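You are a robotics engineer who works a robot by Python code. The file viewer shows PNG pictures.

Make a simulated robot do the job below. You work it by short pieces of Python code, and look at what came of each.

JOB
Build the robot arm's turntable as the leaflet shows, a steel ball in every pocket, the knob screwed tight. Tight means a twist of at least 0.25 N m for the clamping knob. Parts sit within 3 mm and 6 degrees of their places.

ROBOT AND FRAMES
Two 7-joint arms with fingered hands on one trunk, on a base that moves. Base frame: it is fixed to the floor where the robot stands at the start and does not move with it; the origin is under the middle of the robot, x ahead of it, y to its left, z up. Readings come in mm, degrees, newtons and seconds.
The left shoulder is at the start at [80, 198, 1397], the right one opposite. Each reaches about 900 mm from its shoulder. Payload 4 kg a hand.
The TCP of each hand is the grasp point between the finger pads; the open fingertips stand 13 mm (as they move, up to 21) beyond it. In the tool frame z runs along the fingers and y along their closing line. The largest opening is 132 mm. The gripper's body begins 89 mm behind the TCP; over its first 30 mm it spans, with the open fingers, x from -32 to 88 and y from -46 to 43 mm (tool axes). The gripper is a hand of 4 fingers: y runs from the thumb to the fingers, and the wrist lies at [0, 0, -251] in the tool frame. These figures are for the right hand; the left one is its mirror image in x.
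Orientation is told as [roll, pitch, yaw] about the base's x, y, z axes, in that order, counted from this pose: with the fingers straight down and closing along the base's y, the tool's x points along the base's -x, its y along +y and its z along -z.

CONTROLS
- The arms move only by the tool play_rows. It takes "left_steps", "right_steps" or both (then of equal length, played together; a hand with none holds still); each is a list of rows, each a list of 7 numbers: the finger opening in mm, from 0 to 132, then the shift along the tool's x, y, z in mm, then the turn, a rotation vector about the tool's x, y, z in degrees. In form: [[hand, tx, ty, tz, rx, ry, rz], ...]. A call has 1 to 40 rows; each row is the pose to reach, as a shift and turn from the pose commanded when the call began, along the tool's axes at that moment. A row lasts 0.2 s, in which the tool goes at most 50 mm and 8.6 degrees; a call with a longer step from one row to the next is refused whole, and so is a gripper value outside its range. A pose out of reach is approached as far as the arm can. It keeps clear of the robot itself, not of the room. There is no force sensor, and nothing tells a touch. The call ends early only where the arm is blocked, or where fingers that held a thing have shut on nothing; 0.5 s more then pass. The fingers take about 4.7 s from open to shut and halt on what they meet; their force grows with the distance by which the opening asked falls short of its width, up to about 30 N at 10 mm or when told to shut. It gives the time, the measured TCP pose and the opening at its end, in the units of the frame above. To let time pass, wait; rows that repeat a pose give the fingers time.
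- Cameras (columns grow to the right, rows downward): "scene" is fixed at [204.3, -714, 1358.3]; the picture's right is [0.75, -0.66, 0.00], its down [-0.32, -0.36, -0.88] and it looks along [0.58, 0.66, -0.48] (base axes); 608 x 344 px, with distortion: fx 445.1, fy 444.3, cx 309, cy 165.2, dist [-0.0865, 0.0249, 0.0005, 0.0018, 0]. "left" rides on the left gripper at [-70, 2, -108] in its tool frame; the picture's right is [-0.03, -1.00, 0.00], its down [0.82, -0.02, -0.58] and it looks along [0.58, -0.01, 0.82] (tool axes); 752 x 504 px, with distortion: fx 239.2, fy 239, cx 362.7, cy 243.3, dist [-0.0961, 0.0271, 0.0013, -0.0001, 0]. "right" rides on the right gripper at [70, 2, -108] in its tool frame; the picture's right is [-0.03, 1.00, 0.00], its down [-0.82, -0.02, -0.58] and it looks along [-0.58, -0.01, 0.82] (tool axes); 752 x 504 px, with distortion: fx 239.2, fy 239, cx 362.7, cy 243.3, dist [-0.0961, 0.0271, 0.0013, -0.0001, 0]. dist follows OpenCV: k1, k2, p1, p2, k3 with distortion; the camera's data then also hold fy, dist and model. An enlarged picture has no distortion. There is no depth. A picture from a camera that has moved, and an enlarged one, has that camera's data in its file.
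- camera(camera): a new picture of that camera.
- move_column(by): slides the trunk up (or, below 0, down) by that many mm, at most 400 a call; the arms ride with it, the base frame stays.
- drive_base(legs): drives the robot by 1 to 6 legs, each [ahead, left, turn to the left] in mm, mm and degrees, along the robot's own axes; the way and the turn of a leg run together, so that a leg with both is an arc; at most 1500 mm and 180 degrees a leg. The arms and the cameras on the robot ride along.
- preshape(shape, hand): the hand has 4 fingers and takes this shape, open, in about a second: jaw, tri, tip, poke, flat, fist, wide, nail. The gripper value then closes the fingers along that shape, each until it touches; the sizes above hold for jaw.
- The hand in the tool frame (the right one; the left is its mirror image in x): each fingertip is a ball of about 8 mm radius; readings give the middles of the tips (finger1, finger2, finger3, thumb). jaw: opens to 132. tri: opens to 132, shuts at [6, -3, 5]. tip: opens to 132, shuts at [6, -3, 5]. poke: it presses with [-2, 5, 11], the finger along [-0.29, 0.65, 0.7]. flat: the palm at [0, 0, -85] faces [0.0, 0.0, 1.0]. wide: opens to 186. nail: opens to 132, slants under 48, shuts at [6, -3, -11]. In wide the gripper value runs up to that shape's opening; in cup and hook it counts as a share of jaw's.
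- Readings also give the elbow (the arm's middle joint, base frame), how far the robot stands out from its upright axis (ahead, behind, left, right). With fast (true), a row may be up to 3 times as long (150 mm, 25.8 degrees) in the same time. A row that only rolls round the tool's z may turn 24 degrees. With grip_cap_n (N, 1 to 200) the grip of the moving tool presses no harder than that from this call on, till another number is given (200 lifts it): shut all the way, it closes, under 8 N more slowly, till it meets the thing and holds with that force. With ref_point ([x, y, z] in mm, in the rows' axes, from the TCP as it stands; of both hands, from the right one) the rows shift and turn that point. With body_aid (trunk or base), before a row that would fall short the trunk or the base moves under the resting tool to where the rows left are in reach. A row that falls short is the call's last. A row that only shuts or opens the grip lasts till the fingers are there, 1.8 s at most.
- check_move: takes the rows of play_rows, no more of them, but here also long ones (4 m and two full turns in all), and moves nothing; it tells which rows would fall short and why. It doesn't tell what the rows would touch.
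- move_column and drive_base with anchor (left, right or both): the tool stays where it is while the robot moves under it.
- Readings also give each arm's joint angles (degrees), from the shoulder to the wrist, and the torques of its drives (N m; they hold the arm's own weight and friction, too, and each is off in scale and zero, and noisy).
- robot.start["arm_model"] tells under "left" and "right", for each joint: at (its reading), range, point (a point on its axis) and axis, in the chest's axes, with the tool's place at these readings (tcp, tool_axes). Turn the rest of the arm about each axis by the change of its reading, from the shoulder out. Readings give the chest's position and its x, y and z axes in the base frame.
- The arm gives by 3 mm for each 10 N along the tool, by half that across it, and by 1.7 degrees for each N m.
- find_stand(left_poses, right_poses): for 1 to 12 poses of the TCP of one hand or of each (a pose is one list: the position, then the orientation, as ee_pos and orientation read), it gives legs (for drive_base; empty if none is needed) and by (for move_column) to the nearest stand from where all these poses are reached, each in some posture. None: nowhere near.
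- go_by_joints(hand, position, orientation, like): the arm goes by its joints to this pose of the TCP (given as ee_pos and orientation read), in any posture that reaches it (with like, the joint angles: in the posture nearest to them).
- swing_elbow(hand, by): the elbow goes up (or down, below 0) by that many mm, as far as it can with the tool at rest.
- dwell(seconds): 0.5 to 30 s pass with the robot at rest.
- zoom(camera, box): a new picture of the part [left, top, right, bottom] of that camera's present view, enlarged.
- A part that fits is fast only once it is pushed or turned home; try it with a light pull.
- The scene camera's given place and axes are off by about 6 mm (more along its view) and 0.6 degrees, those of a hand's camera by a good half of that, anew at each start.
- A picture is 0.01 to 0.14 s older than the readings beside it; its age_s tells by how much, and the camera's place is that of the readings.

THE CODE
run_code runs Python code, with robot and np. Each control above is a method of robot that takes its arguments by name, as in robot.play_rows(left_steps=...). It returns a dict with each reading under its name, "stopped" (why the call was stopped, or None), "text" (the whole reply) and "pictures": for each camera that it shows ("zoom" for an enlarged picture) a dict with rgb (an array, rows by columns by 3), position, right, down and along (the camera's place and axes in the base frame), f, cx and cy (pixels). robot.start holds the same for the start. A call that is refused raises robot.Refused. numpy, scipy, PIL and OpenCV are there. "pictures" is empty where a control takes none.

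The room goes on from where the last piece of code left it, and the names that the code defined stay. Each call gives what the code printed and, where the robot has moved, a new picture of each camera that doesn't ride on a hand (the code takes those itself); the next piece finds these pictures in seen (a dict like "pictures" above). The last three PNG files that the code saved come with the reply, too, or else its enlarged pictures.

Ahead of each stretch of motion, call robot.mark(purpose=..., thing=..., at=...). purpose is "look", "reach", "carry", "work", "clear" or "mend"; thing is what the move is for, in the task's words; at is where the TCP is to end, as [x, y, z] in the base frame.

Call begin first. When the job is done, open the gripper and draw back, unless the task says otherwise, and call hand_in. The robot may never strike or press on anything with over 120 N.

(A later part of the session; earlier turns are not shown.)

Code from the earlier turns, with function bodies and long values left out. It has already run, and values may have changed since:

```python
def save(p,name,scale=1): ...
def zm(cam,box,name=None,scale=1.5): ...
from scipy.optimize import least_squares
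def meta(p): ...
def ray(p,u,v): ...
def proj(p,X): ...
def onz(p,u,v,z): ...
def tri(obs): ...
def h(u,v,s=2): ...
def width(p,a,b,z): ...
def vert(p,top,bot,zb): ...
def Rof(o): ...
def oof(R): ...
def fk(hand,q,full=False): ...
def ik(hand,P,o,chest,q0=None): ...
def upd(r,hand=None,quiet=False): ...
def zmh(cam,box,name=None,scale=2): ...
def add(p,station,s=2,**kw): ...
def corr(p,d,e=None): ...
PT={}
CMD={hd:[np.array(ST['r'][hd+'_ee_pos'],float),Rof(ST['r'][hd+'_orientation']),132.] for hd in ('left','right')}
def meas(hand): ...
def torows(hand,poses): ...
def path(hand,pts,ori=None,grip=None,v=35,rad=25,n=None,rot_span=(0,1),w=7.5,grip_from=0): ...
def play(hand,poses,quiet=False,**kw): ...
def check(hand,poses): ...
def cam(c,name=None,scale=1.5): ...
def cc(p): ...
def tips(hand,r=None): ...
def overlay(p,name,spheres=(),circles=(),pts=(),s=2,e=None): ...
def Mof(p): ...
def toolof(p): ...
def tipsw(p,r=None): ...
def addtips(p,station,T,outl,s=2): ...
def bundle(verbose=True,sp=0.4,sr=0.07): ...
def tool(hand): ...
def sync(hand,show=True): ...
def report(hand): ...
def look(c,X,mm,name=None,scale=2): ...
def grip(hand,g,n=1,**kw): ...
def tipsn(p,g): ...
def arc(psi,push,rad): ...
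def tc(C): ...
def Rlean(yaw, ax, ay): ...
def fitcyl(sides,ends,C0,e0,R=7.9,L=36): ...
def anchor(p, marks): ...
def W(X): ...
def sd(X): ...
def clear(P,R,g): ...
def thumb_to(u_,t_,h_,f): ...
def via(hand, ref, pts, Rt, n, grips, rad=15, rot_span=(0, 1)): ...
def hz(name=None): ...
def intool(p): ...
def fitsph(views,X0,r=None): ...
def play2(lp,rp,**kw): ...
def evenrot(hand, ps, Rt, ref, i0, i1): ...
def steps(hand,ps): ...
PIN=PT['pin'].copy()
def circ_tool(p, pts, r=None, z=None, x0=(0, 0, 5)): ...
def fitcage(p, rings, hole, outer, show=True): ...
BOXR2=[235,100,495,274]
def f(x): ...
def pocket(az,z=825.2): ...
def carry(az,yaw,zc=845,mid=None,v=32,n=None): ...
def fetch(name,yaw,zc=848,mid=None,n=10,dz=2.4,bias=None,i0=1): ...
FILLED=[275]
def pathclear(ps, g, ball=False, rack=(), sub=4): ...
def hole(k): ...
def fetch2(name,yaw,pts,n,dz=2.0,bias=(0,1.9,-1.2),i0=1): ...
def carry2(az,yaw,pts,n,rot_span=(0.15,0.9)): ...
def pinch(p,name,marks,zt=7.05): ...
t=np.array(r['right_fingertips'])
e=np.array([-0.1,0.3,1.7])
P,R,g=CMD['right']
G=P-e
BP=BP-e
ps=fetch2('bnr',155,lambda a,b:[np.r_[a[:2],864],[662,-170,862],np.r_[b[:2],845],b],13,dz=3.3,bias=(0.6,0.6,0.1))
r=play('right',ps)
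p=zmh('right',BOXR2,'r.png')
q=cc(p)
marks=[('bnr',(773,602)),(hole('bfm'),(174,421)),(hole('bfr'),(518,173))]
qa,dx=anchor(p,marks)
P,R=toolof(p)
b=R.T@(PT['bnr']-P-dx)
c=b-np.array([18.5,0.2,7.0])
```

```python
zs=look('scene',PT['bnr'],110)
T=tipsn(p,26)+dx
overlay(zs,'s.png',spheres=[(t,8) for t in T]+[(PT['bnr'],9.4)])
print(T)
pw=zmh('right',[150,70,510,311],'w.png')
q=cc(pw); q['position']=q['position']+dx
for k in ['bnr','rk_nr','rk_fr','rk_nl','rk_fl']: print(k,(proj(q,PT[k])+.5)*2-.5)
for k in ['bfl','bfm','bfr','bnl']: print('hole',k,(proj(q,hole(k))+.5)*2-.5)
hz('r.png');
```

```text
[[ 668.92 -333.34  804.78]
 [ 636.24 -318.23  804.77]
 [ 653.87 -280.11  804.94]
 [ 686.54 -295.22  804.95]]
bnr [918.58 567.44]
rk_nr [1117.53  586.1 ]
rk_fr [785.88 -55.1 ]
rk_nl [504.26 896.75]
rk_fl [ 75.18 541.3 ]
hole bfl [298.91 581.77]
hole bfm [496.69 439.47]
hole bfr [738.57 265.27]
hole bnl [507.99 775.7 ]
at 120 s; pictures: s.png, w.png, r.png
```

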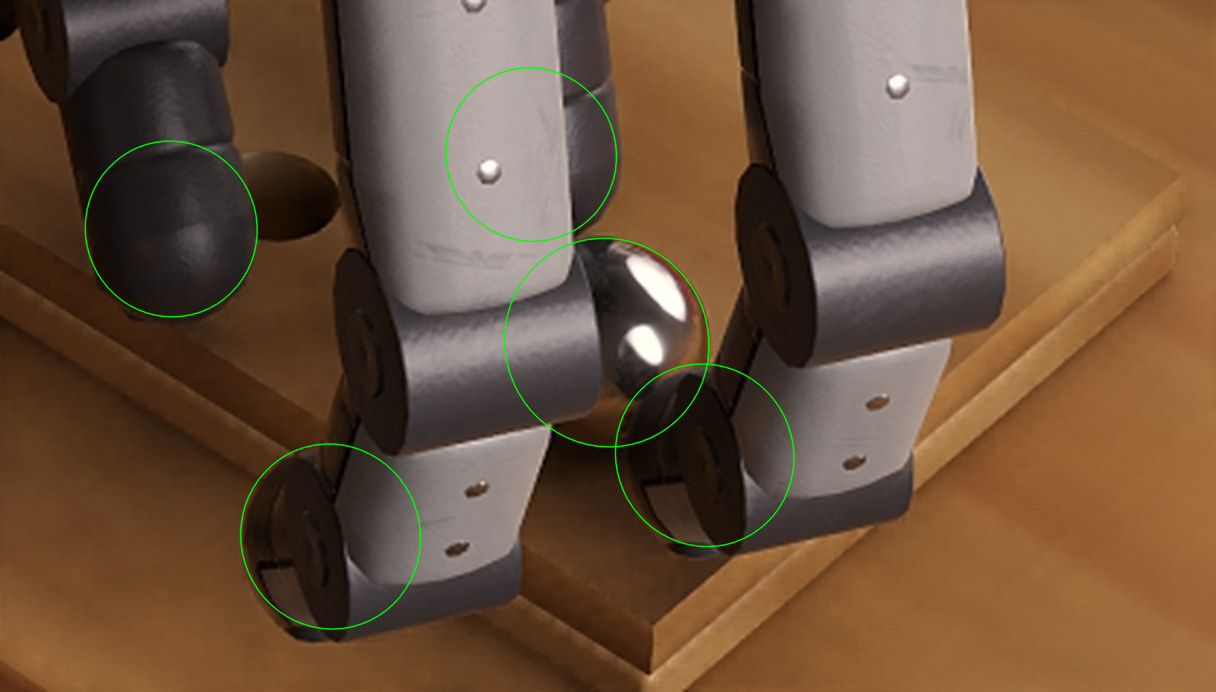

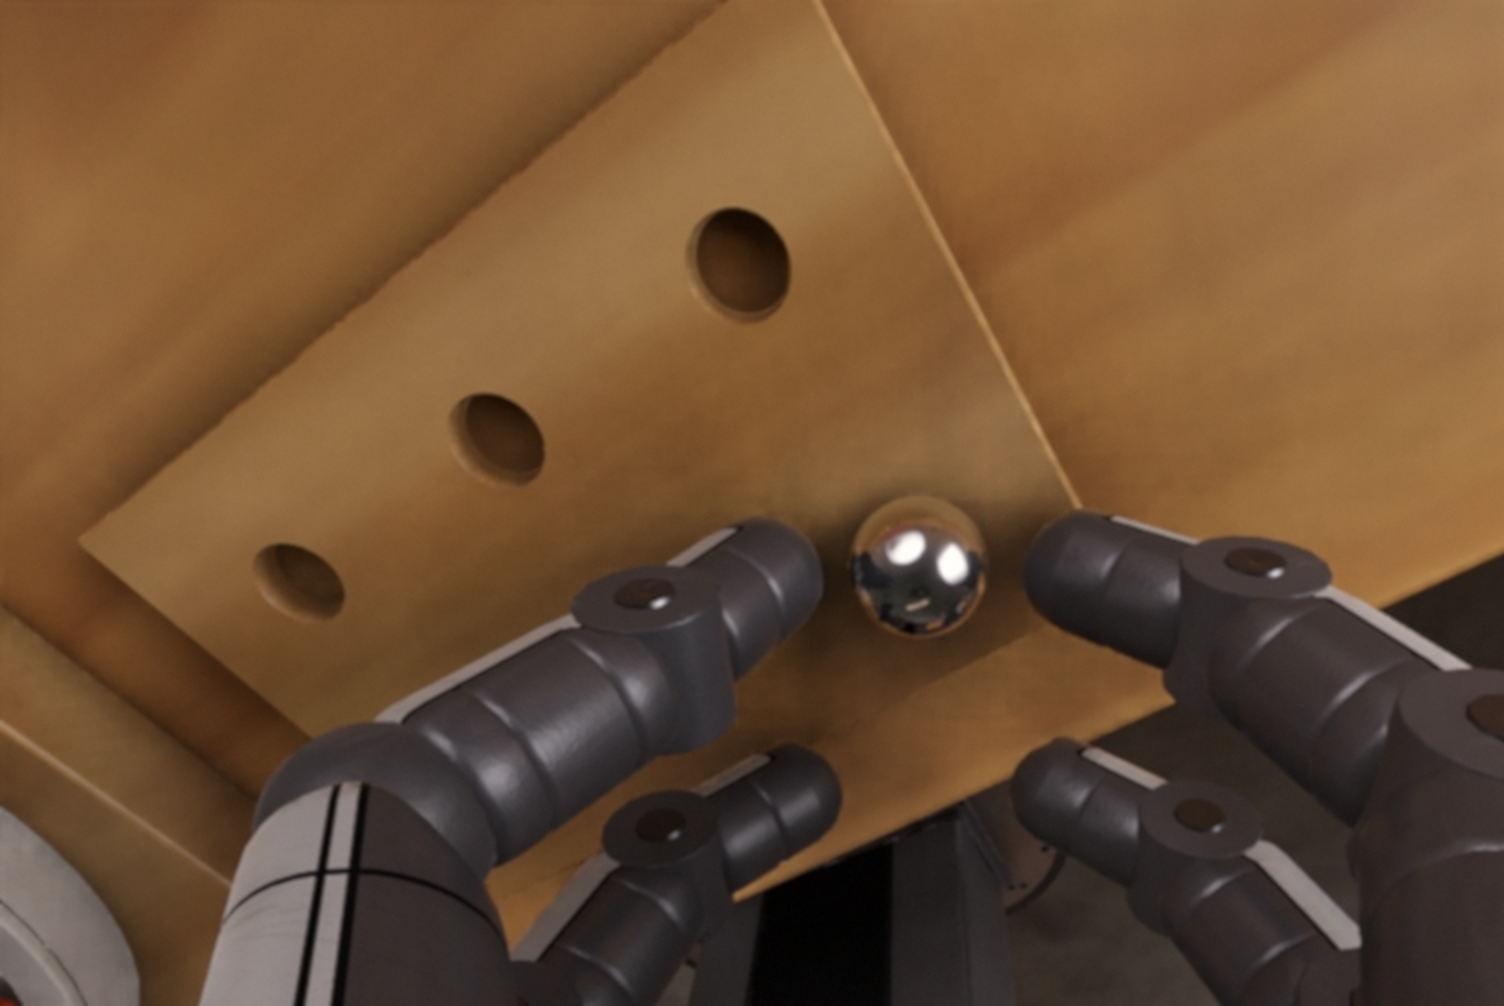

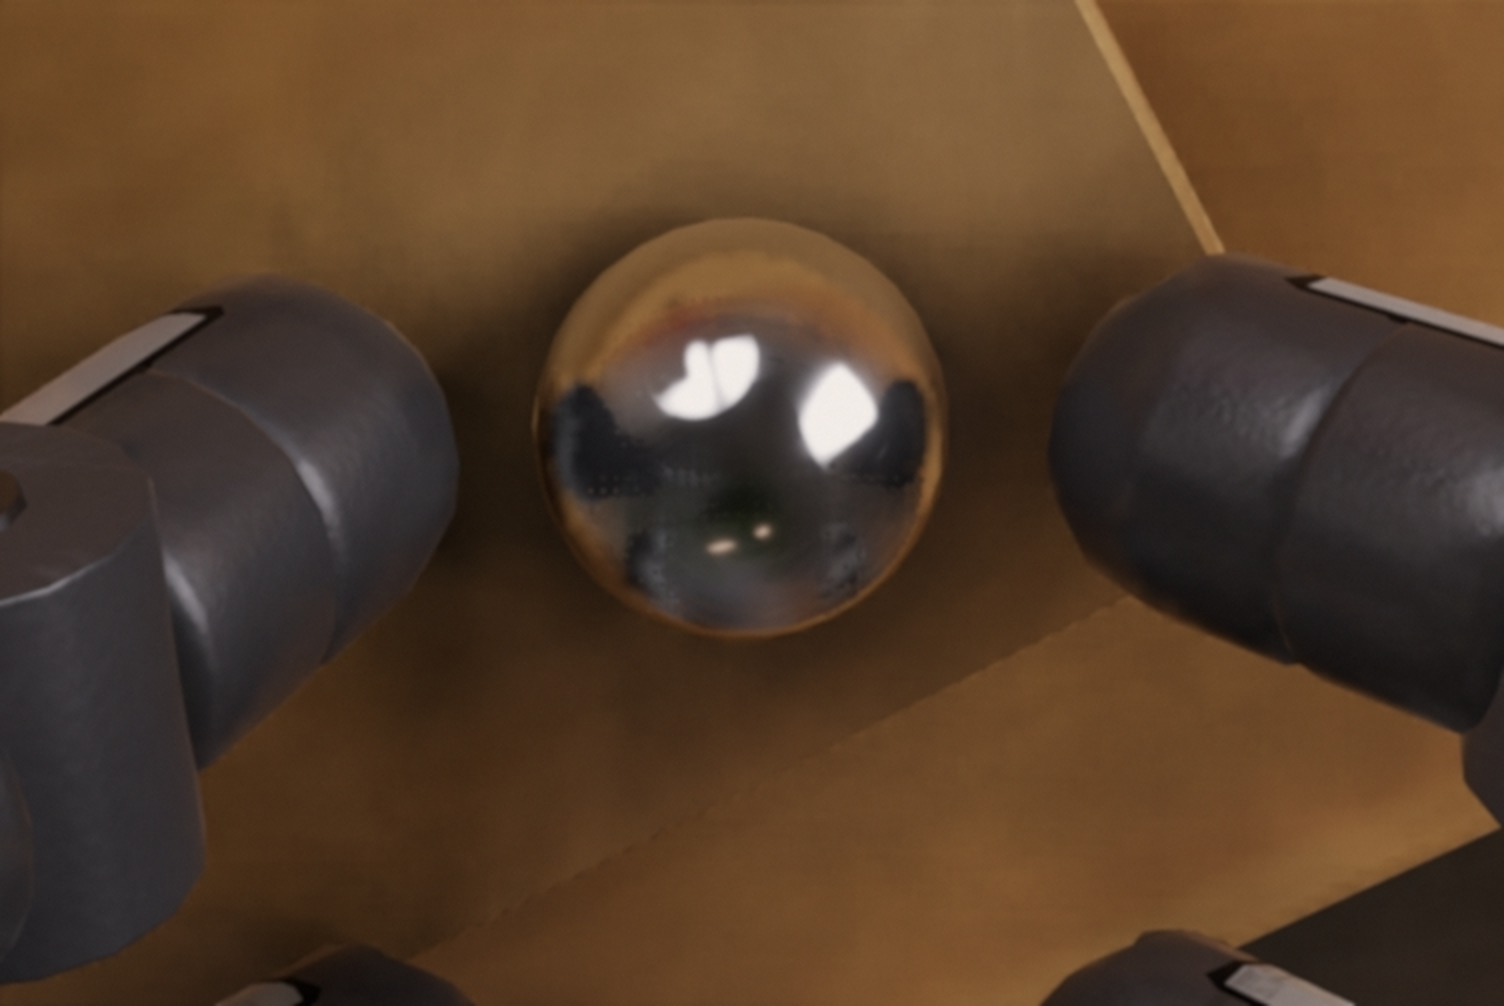

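```python
P,R,g=CMD['right']; G=P+R@np.array([-1.05,-0.3,2.8])
r=play('right',[(G,R,g),(G,R,13)],grip_cap_n=2.0); t=np.array(r['right_fingertips']); gap=t[0,1]-t[3,1]-16; print('gap',gap)
hz('r0.png')
if 14<gap<18:
    robot.mark(purpose='carry',thing='steel ball',at=list(G+[0,0,4.0]))
    r=play('right',[(G+[0,0,d],R,13) for d in (0.4,1.0,2.2,4.0)],quiet=True)
    t=np.array(r['right_fingertips']); print('gap',t[0,1]-t[3,1]-16,t)
    hz('r.png')
```

```text
stopped None clock 120.8
right [661.9, -305.3, 806.7] [-0.4, 0.1, 155.2] grip 16.6 tip 
 tips [[17.3, 17.6, 5.1], [-18.2, 14.7, 3.6], [-17.5, -14.0, 4.9], [19.6, -14.7, 4.9]] 
 q [19.3, -22.2, 39.4, 72.8, 145.1, 109.3, -119.9] 
 tau [0.82, 5.9, 8.63, 5.96, -0.33, -0.07, -0.05]
 cmd [ 660.72 -304.99  805.56] [  0.   0. 155.] err [ 1.18 -0.31  1.14]
gap 16.299999999999997
gap 15.3 [[ 17.3  17.6   5.1]
 [-17.9  14.1   4.1]
 [-18.1 -12.6   2.9]
 [ 19.  -13.7   4.8]]
at 122 s; pictures: scene, r0.png, r.png
```

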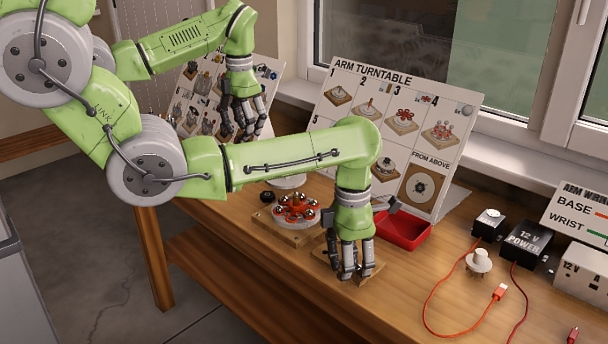

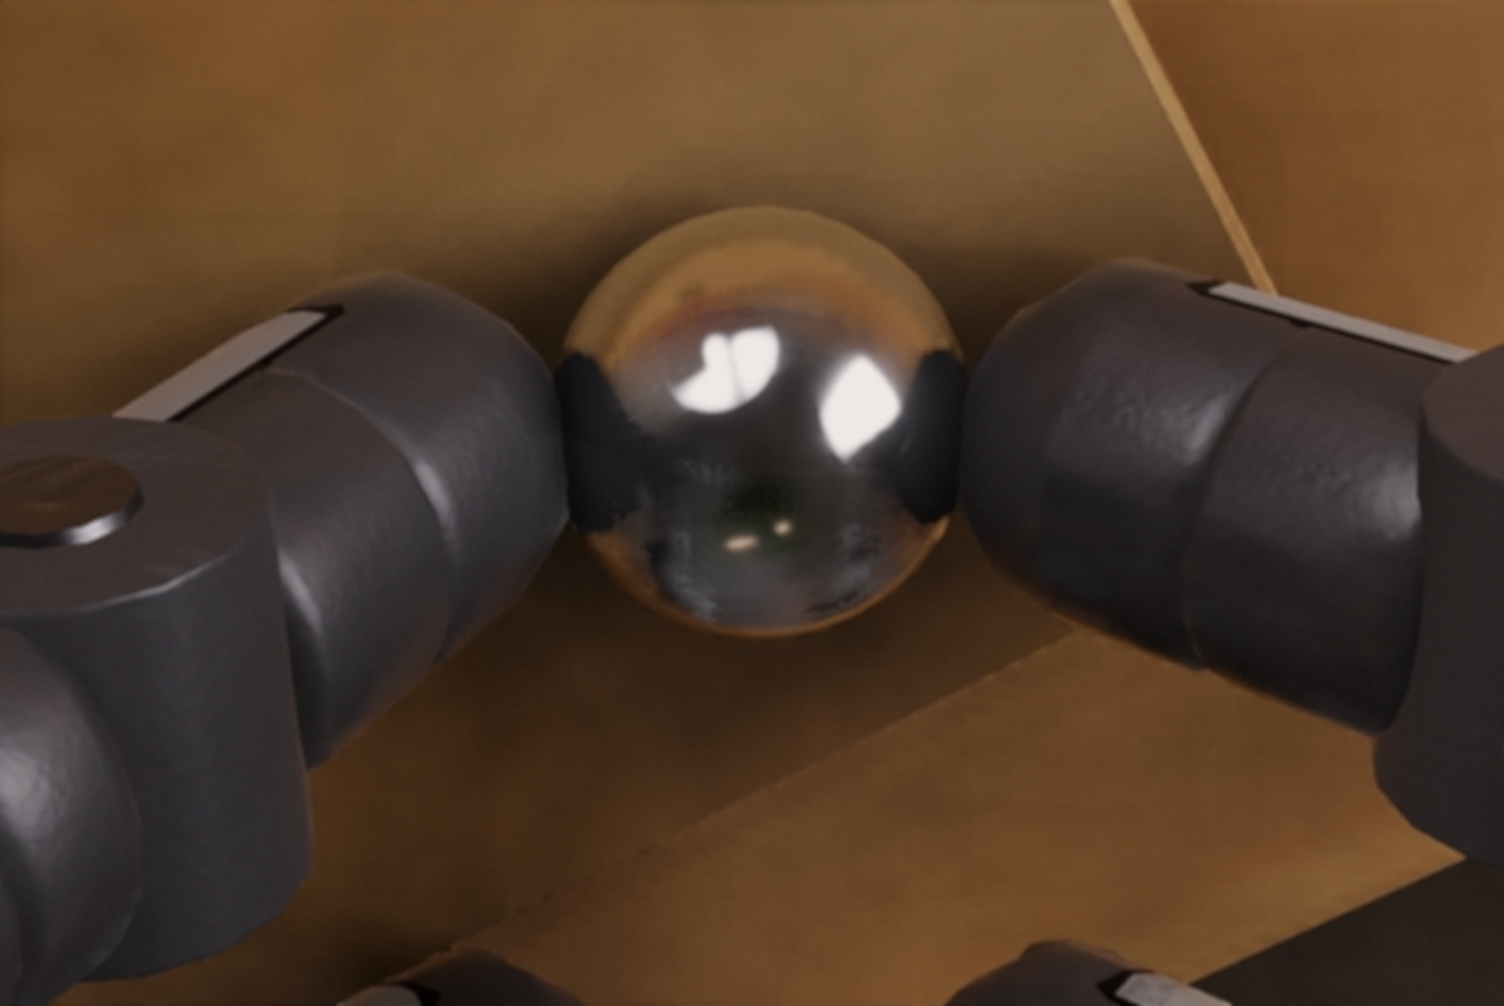

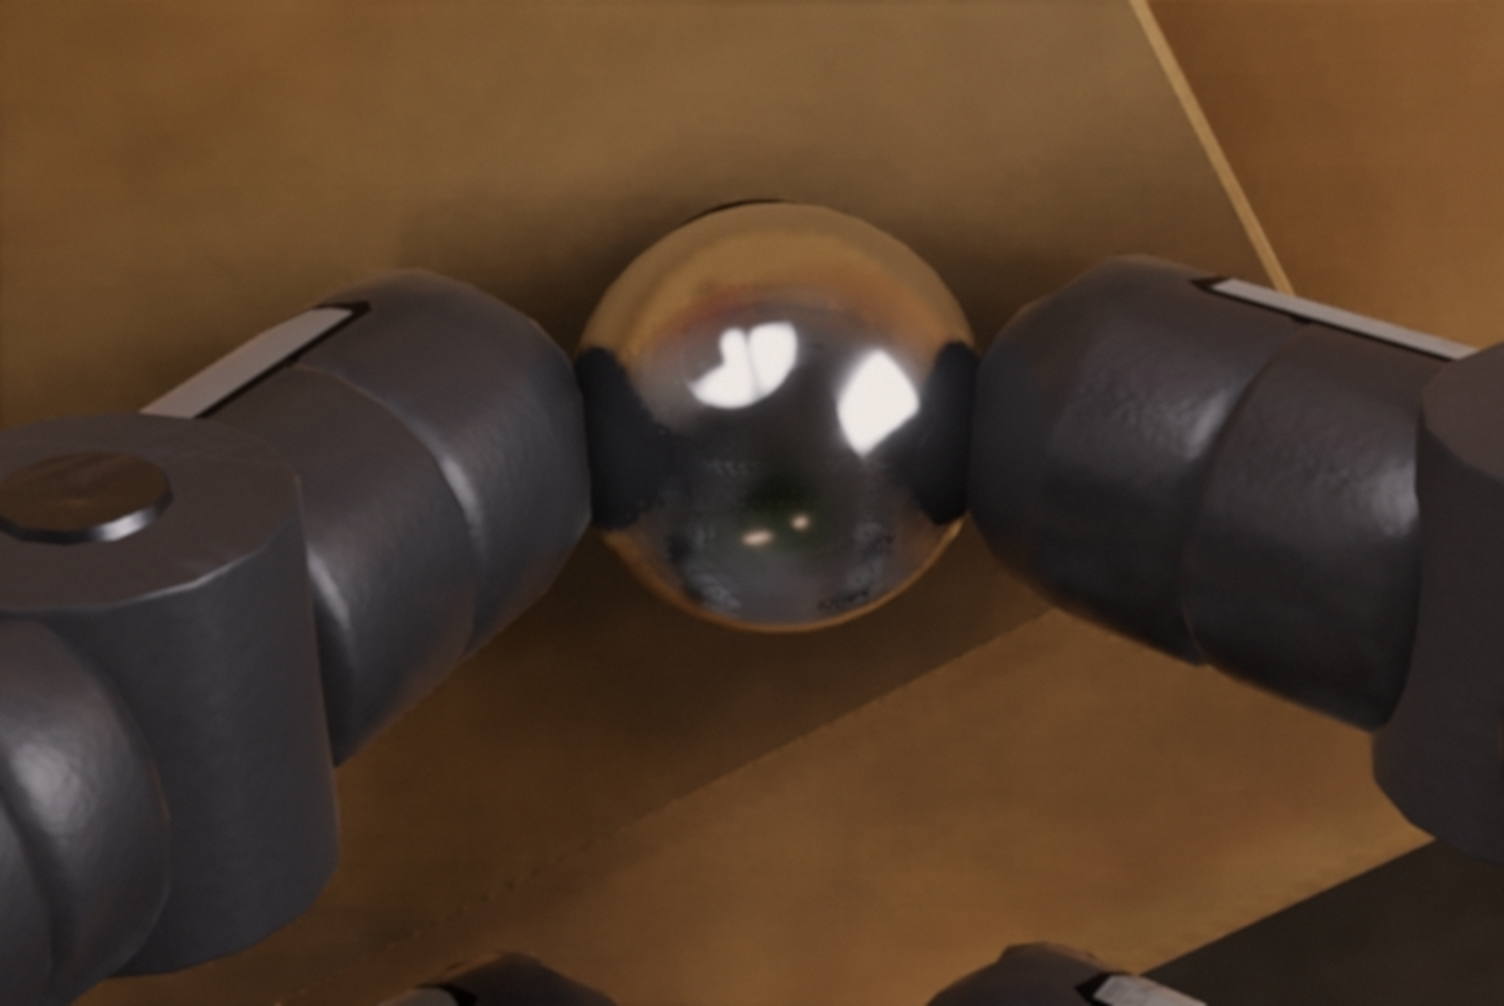

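```python
BALL=np.array([18.6,1.3,7.1]); BP=np.array([0.8,-0.4,0.0])
ps=carry2(215,210,lambda a,b:[np.r_[a[:2],836],[675,-200,856],np.r_[b[:2],858],b],13,rot_span=(0.03,0.92))
c=pathclear(ps,16,ball=True); check('right',ps)
assert c>2.0 and steps('right',ps)[1]<8.5
r=play('right',ps)
t=np.array(r['right_fingertips']); print('gap',t[0,1]-t[3,1]-16)
p=zmh('right',BOXR2,'r.png'); zs=look('scene',pocket(215),140,'s.png')
```

```text
[(677, -314, 807), (677, -314, 818), (677, -309, 834), (677, -288, 841), (676, -263, 845), (676, -237, 850), (675, -209, 854), (675, -182, 856), (675, -157, 857), (675, -136, 855), (675, -129, 841), (675, -129, 829), (675, -129, 825)] (np.float64(25.522922032194362), np.float64(7.116445817330057))
{'pin': 24.3, 'sleeve': 20.4, 'hub': 13.3, 'base': 2.5, 'set': 7.5}
every row is in reach
right fingertips at the last pose, as now bent (base frame): [[683.0, -142.0, 827.0], [650.0, -158.0, 828.0], [637.0, -135.0, 828.0], [668.0, -115.0, 827.0]]
stopped None clock 125.0
right [659.5, -137.7, 831.8] [0.2, 0.0, -149.9] grip 14.9 tip 
 tips [[17.3, 17.6, 5.1], [-17.9, 14.1, 4.1], [-18.1, -12.6, 2.9], [19.0, -13.7, 4.8]] 
 q [-11.4, -28.5, 46.3, 75.4, 142.1, 114.1, -146.5] 
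 tau [0.59, 5.85, 9.26, 6.7, 0.05, -0.09, -0.01]
 cmd [ 658.64 -136.86  832.3 ] [   0.    0. -150.] err [ 0.86 -0.84 -0.5 ]
gap 15.3
at 125 s; pictures: scene, r.png, s.png
```

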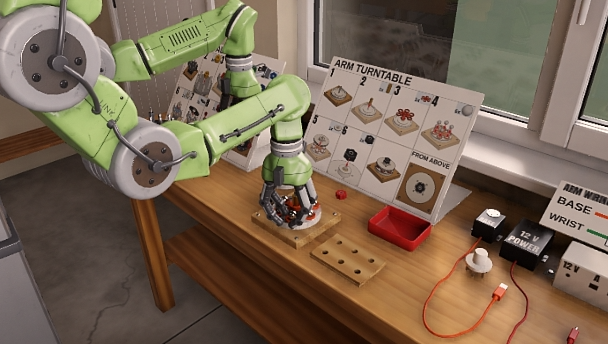

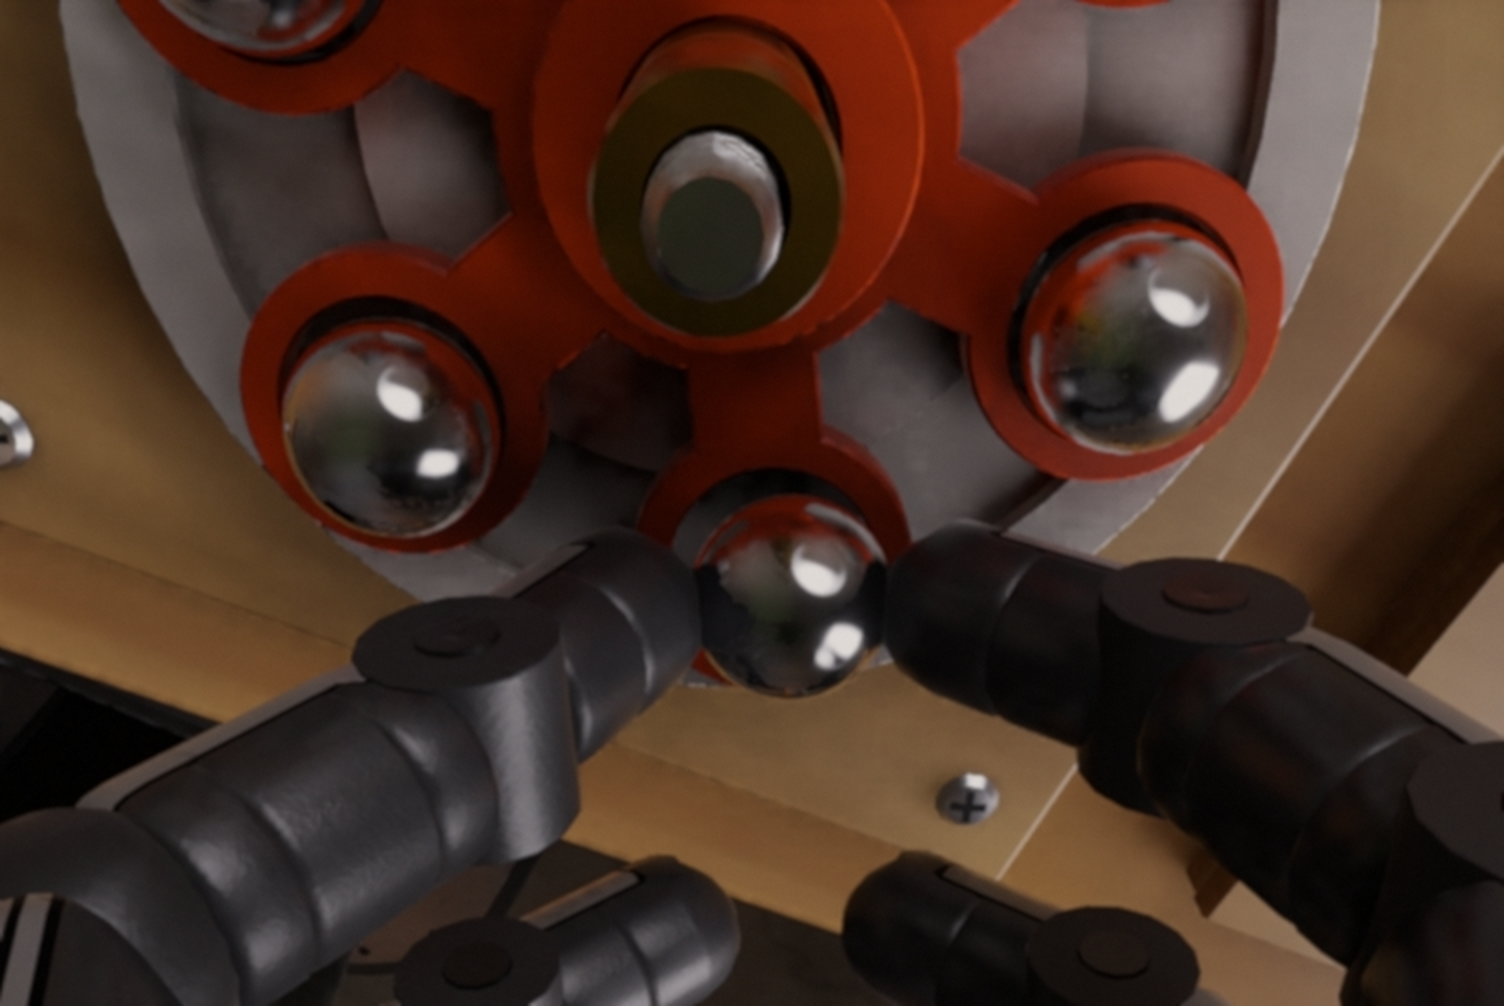

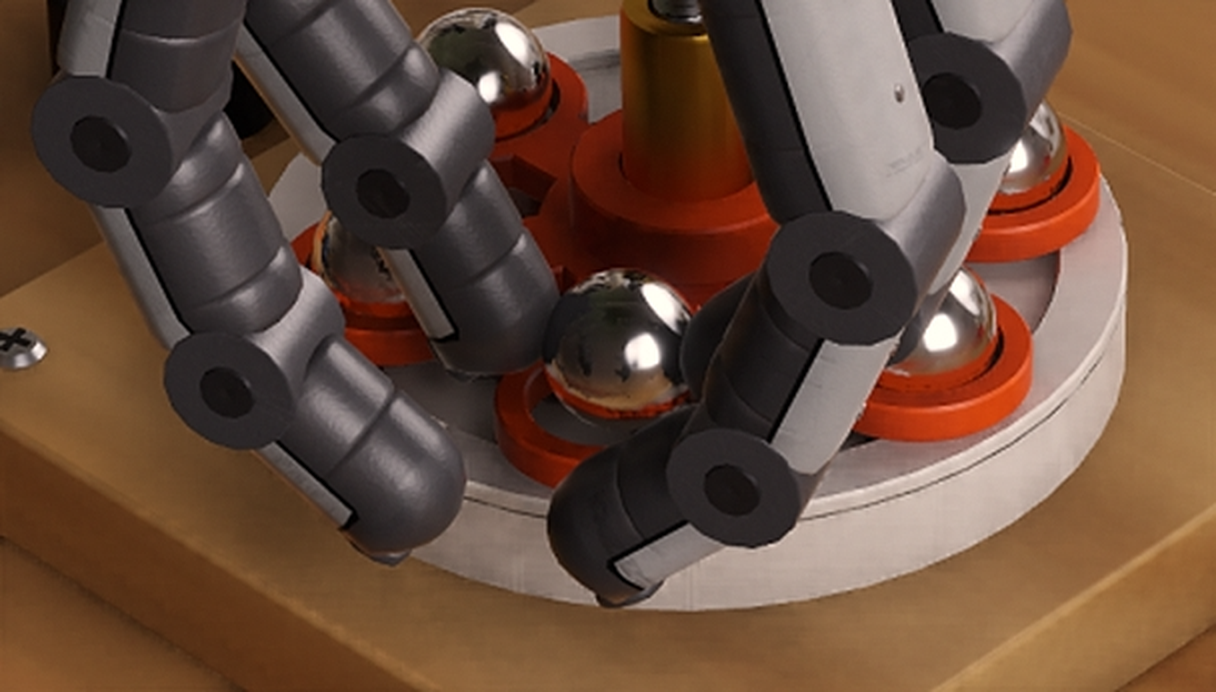

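```python
qa,dx=anchor(p,[('pin',(709,235)),(pocket(275,821),(1136,339)),(pocket(155,821),(391,430)),('s_nr',(968,803))])
X,res=tri([(qa,*h(793,596)),(cc(zs),*h(627,352))]); e=X-pocket(215); print(X,res,e)
P,R=toolof(p); print('by hand',P+dx+R@BALL-pocket(215))
assert np.abs(e).max()<2.5
P,R,g=CMD['right']; G=P-np.r_[e[:2],max(e[2],0)]
robot.mark(purpose='carry',thing='steel ball',at=list(G))
r=play('right',[(G,R,g),(G,R,26)],quiet=True); print(r['right_grip_width'])
FILLED.append(215)
zs=look('scene',pocket(215),140,'s.png')
zl=look('left',[803.5,53.7,795],200,'l.png')
zk=look('left',PT['knob'],90,'k.png')
```

```text
anchor shift [-0.01  0.34  0.69]
[ 675.56 -129.61  824.27] [0.21, 0.21] [ 0.95 -1.32 -0.93]
by hand [ 0.74 -0.71  1.06]
25.1
at 126 s; pictures: scene, s.png, l.png, k.png
```

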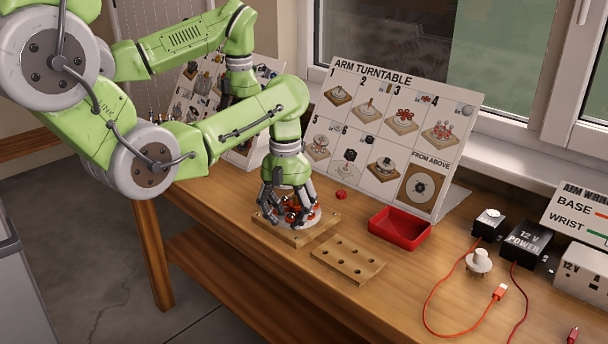

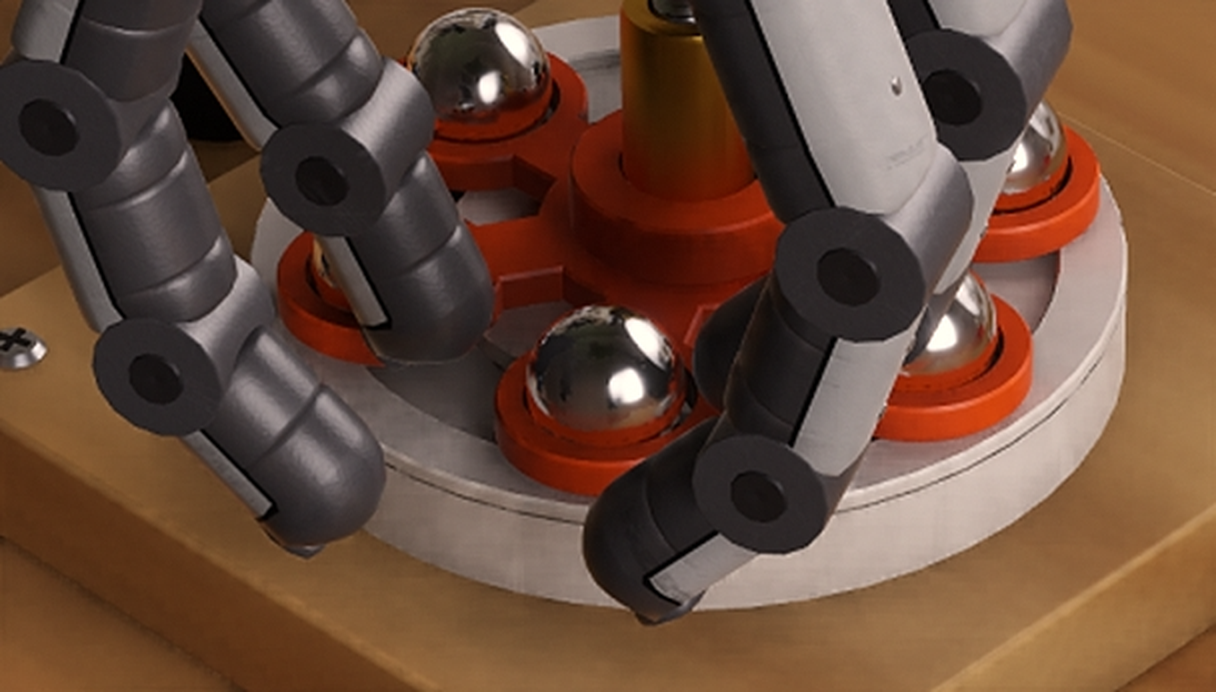

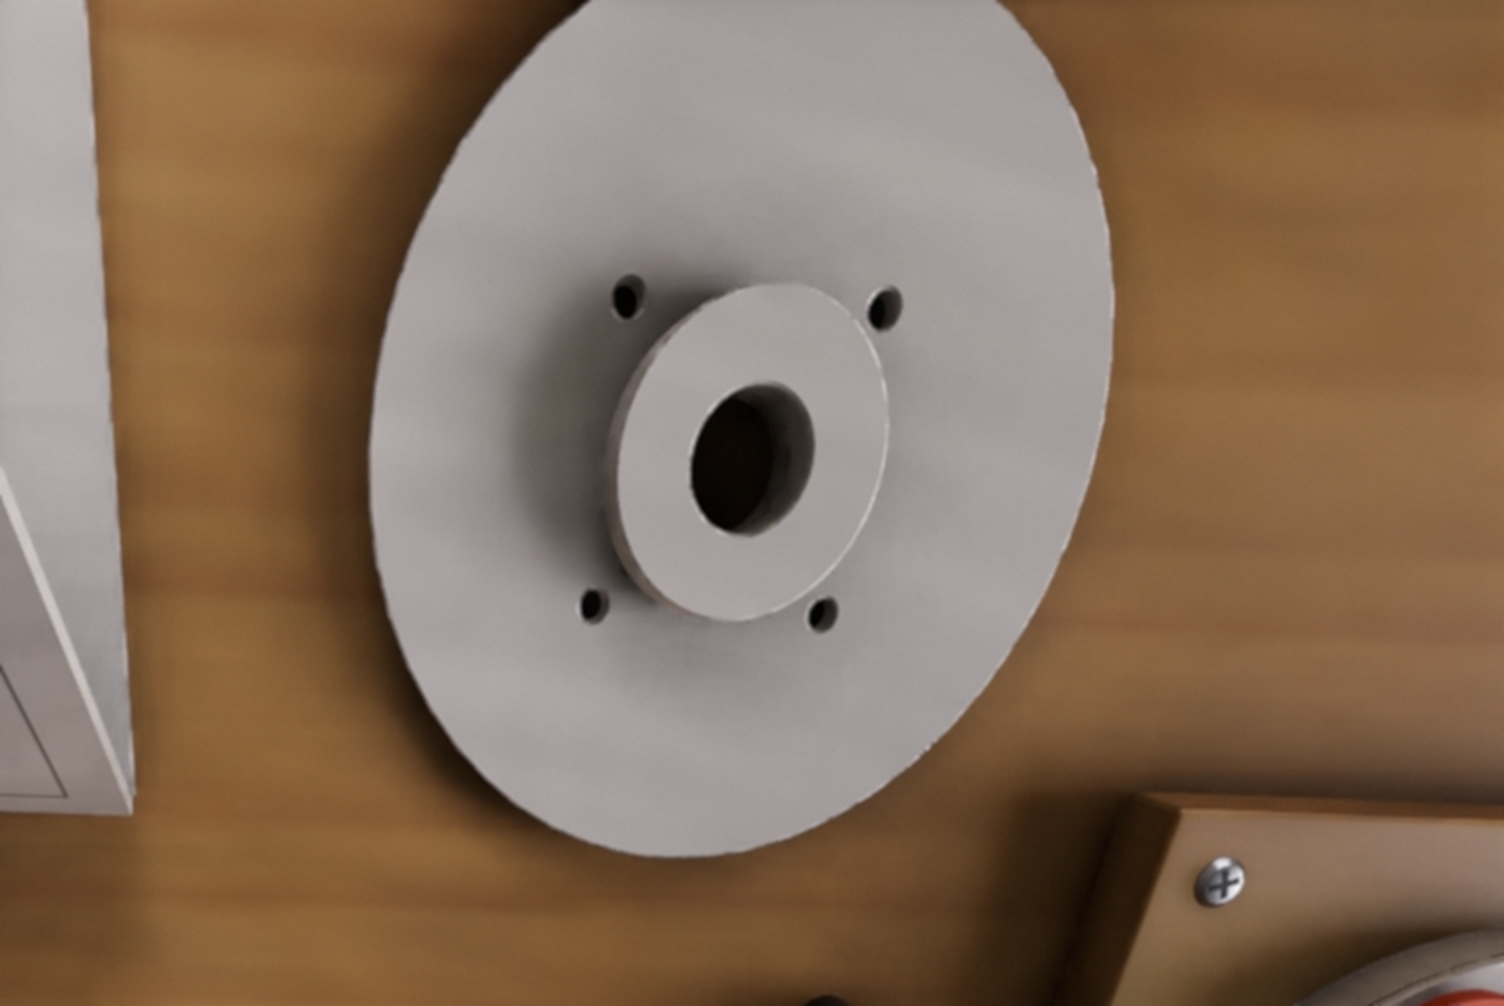

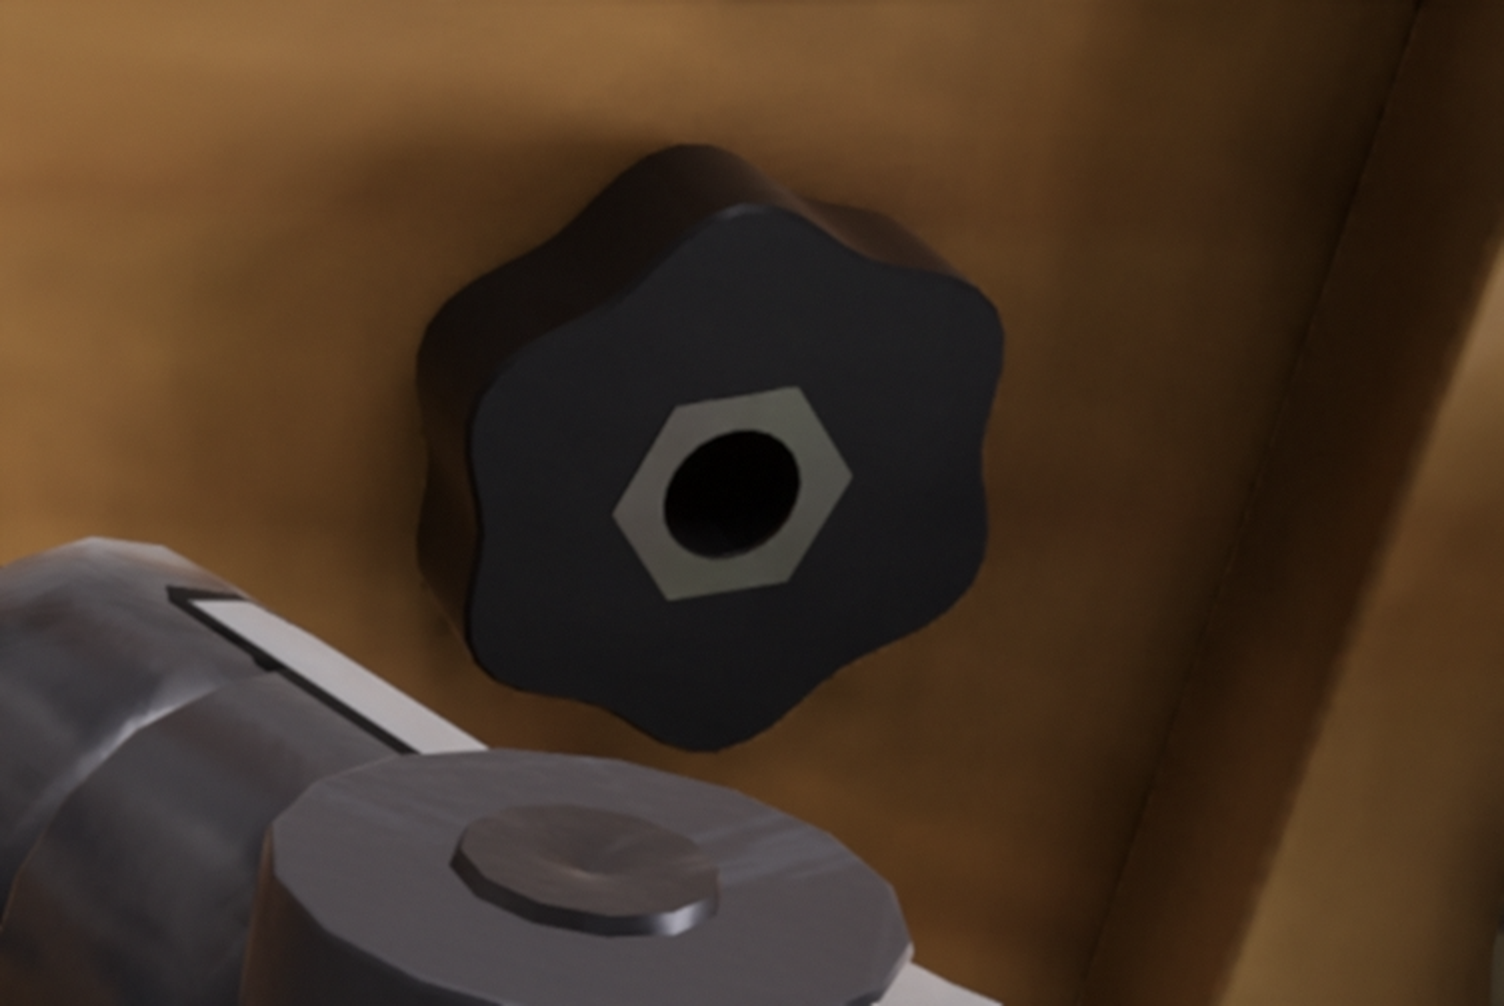

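```python
qa,dx=anchor(zl,[('s_fl',(1223,882)),('c_fl',(1180,811)),('ph0',(594,606)),('ph1',(823,615))])
H=np.array([onz(qa,*h(*uv),790.0) for uv in [(628,297),(885,308),(823,615),(594,606)]]); print(H,H.mean(0))
d=H[1]-H[2]+H[0]-H[3]; print('hole square angle',np.degrees(np.arctan2(d[1],d[0])))
for z in (799,800,801,801.5,802,803): print(z,onz(qa,*h(752,460),z))
PL=H.mean(0)
def circ(q,pts,z):
    X=np.array([onz(q,*h(*uv),z) for uv in pts])[:,:2]
    s=least_squares(lambda x:np.linalg.norm(X-x[:2],axis=1)-x[2],np.r_[X.mean(0),10]); return s.x,np.abs(s.fun).max()
print('hub',circ(qa,[(785,283),(888,420),(730,620),(617,480),(660,345),(850,320),(850,535),(650,585)],801.5))
print('bore',circ(qa,[(765,383),(815,445),(740,535),(690,470)],801.5))
qk=cc(zk); qk['position']=qk['position']+dx
hx=np.array([onz(qk,*h(*uv),795.4) for uv in [(675,407),(798,387),(853,476),(789,581),(668,600),(613,515)]]); KC=hx.mean(0); print(KC)
print([ (round(np.degrees(np.arctan2(*(x-KC)[1::-1])),1),round(np.linalg.norm(x-KC),2)) for x in hx])
for nm,pts in (('lobes',[(755,205),(995,308),(975,585),(705,751),(480,665),(488,385)]),('valleys',[(875,260),(982,455),(845,665),(590,702),(482,530),(620,295)])):
    print(nm,[ (round(np.degrees(np.arctan2(*(x-KC)[1::-1])),1),round(np.linalg.norm(x-KC),2)) for x in [onz(qk,*h(*uv),795.4) for uv in pts]])
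print(CMD['left'],toolof(zl)[0]+dx)
```

```text
anchor shift [-0.99 -0.21  1.06]
[[820.31  73.39 790.  ]
 [823.44  37.15 790.  ]
 [787.33  33.96 790.  ]
 [784.22  70.01 790.  ]] [803.82  53.63 790.  ]
hole square angle 5.1957292994459054
799 [804.12  52.83 799.  ]
800 [804.04  53.06 800.  ]
801 [803.97  53.29 801.  ]
801.5 [803.94  53.4  801.5 ]
802 [803.9   53.52 802.  ]
803 [803.83  53.75 803.  ]
hub (array([803.81,  53.86,  18.77]), np.float64(0.4098611807550405))
bore (array([803.83,  53.35,   8.61]), np.float64(0.10142672861439728))
[710.8    6.05 795.4 ]
[(np.float64(47.1), np.float64(7.58)), (np.float64(-13.3), np.float64(7.55)), (np.float64(-73.3), np.float64(7.55)), (np.float64(-132.6), np.float64(7.59)), (np.float64(166.2), np.float64(7.57)), (np.float64(106.9), np.float64(7.53))]
lobes [(np.float64(15.0), np.float64(18.64)), (np.float64(-41.8), np.float64(18.32)), (np.float64(-102.5), np.float64(18.15)), (np.float64(-166.6), np.float64(17.83)), (np.float64(136.2), np.float64(18.3)), (np.float64(73.9), np.float64(18.47))]
valleys [(np.float64(-13.3), np.float64(16.08)), (np.float64(-73.2), np.float64(15.58)), (np.float64(-132.5), np.float64(15.27)), (np.float64(162.7), np.float64(15.58)), (np.float64(105.3), np.float64(15.85)), (np.float64(44.1), np.float64(16.21))]
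[array([720., 100., 925.]), array([[-1.  , -0.09,  0.  ],
       [-0.09,  1.  ,  0.  ],
       [ 0.  , -0.  , -1.  ]]), 35] [718.56 100.87 926.4 ]
at 126 s; pictures: none, as the robot has not moved
```

```python
PT['plate']=np.array([803.82,53.6,802.0]); PT['ph2']=H[1]; PT['ph3']=H[0]; PT['ph0']=H[3]; PT['ph1']=H[2]; PT['knob']=np.array([710.85,6.05,795.4])
P,R,g=CMD['right']
ps=path('right',[np.r_[P[:2],868],[675,-305,875]],ori=[0,0,165],n=10,rad=20,rot_span=(0.12,1.0))
print(steps('right',ps)); assert pathclear(ps,26)>2
robot.mark(purpose='clear',thing='steel ball',at=list(ps[-1][0]))
r=play('right',ps,quiet=True)
G=np.array([805.2,52.7,806.8])
ps=path('left',[np.r_[G[:2],850],G],n=14,rad=25); ps=evenrot('left',ps,Rof([0,0,95]),[0,0,0],0,11)
print(steps('left',ps)); check('left',ps)
print([tuple(p[0].round(0).astype(int).tolist())+(round(oof(p[1])[2]),) for p in ps])
pr=cam('right'); save(pr,'r.png',2); pl=cam('left'); save(pl,'l.png',2)
zs=look('scene',PIN-[0,0,35],200,'s.png')
```

```text
(np.float64(29.51130161587875), np.float64(7.568181818181827))
{'pin': 29.8, 'sleeve': 26.2, 'hub': 19.7, 'base': 7.4, 'set': 2.9}
(np.float64(17.347540093292714), np.float64(8.181818181818215))
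every row is in reach
left fingertips at the last pose, as now bent (base frame): [[778.0, 70.0, 803.0], [781.0, 34.0, 803.0], [832.0, 38.0, 802.0], [829.0, 75.0, 803.0]]
[(722, 99, 924, 9), (726, 97, 919, 17), (733, 93, 913, 25), (742, 88, 905, 34), (753, 82, 896, 42), (764, 75, 886, 50), (776, 69, 875, 58), (788, 62, 865, 66), (799, 56, 853, 75), (804, 53, 839, 83), (805, 53, 826, 91), (805, 53, 816, 95), (805, 53, 809, 95), (805, 53, 807, 95)]
at 129 s; pictures: scene, r.png, l.png, s.png
```

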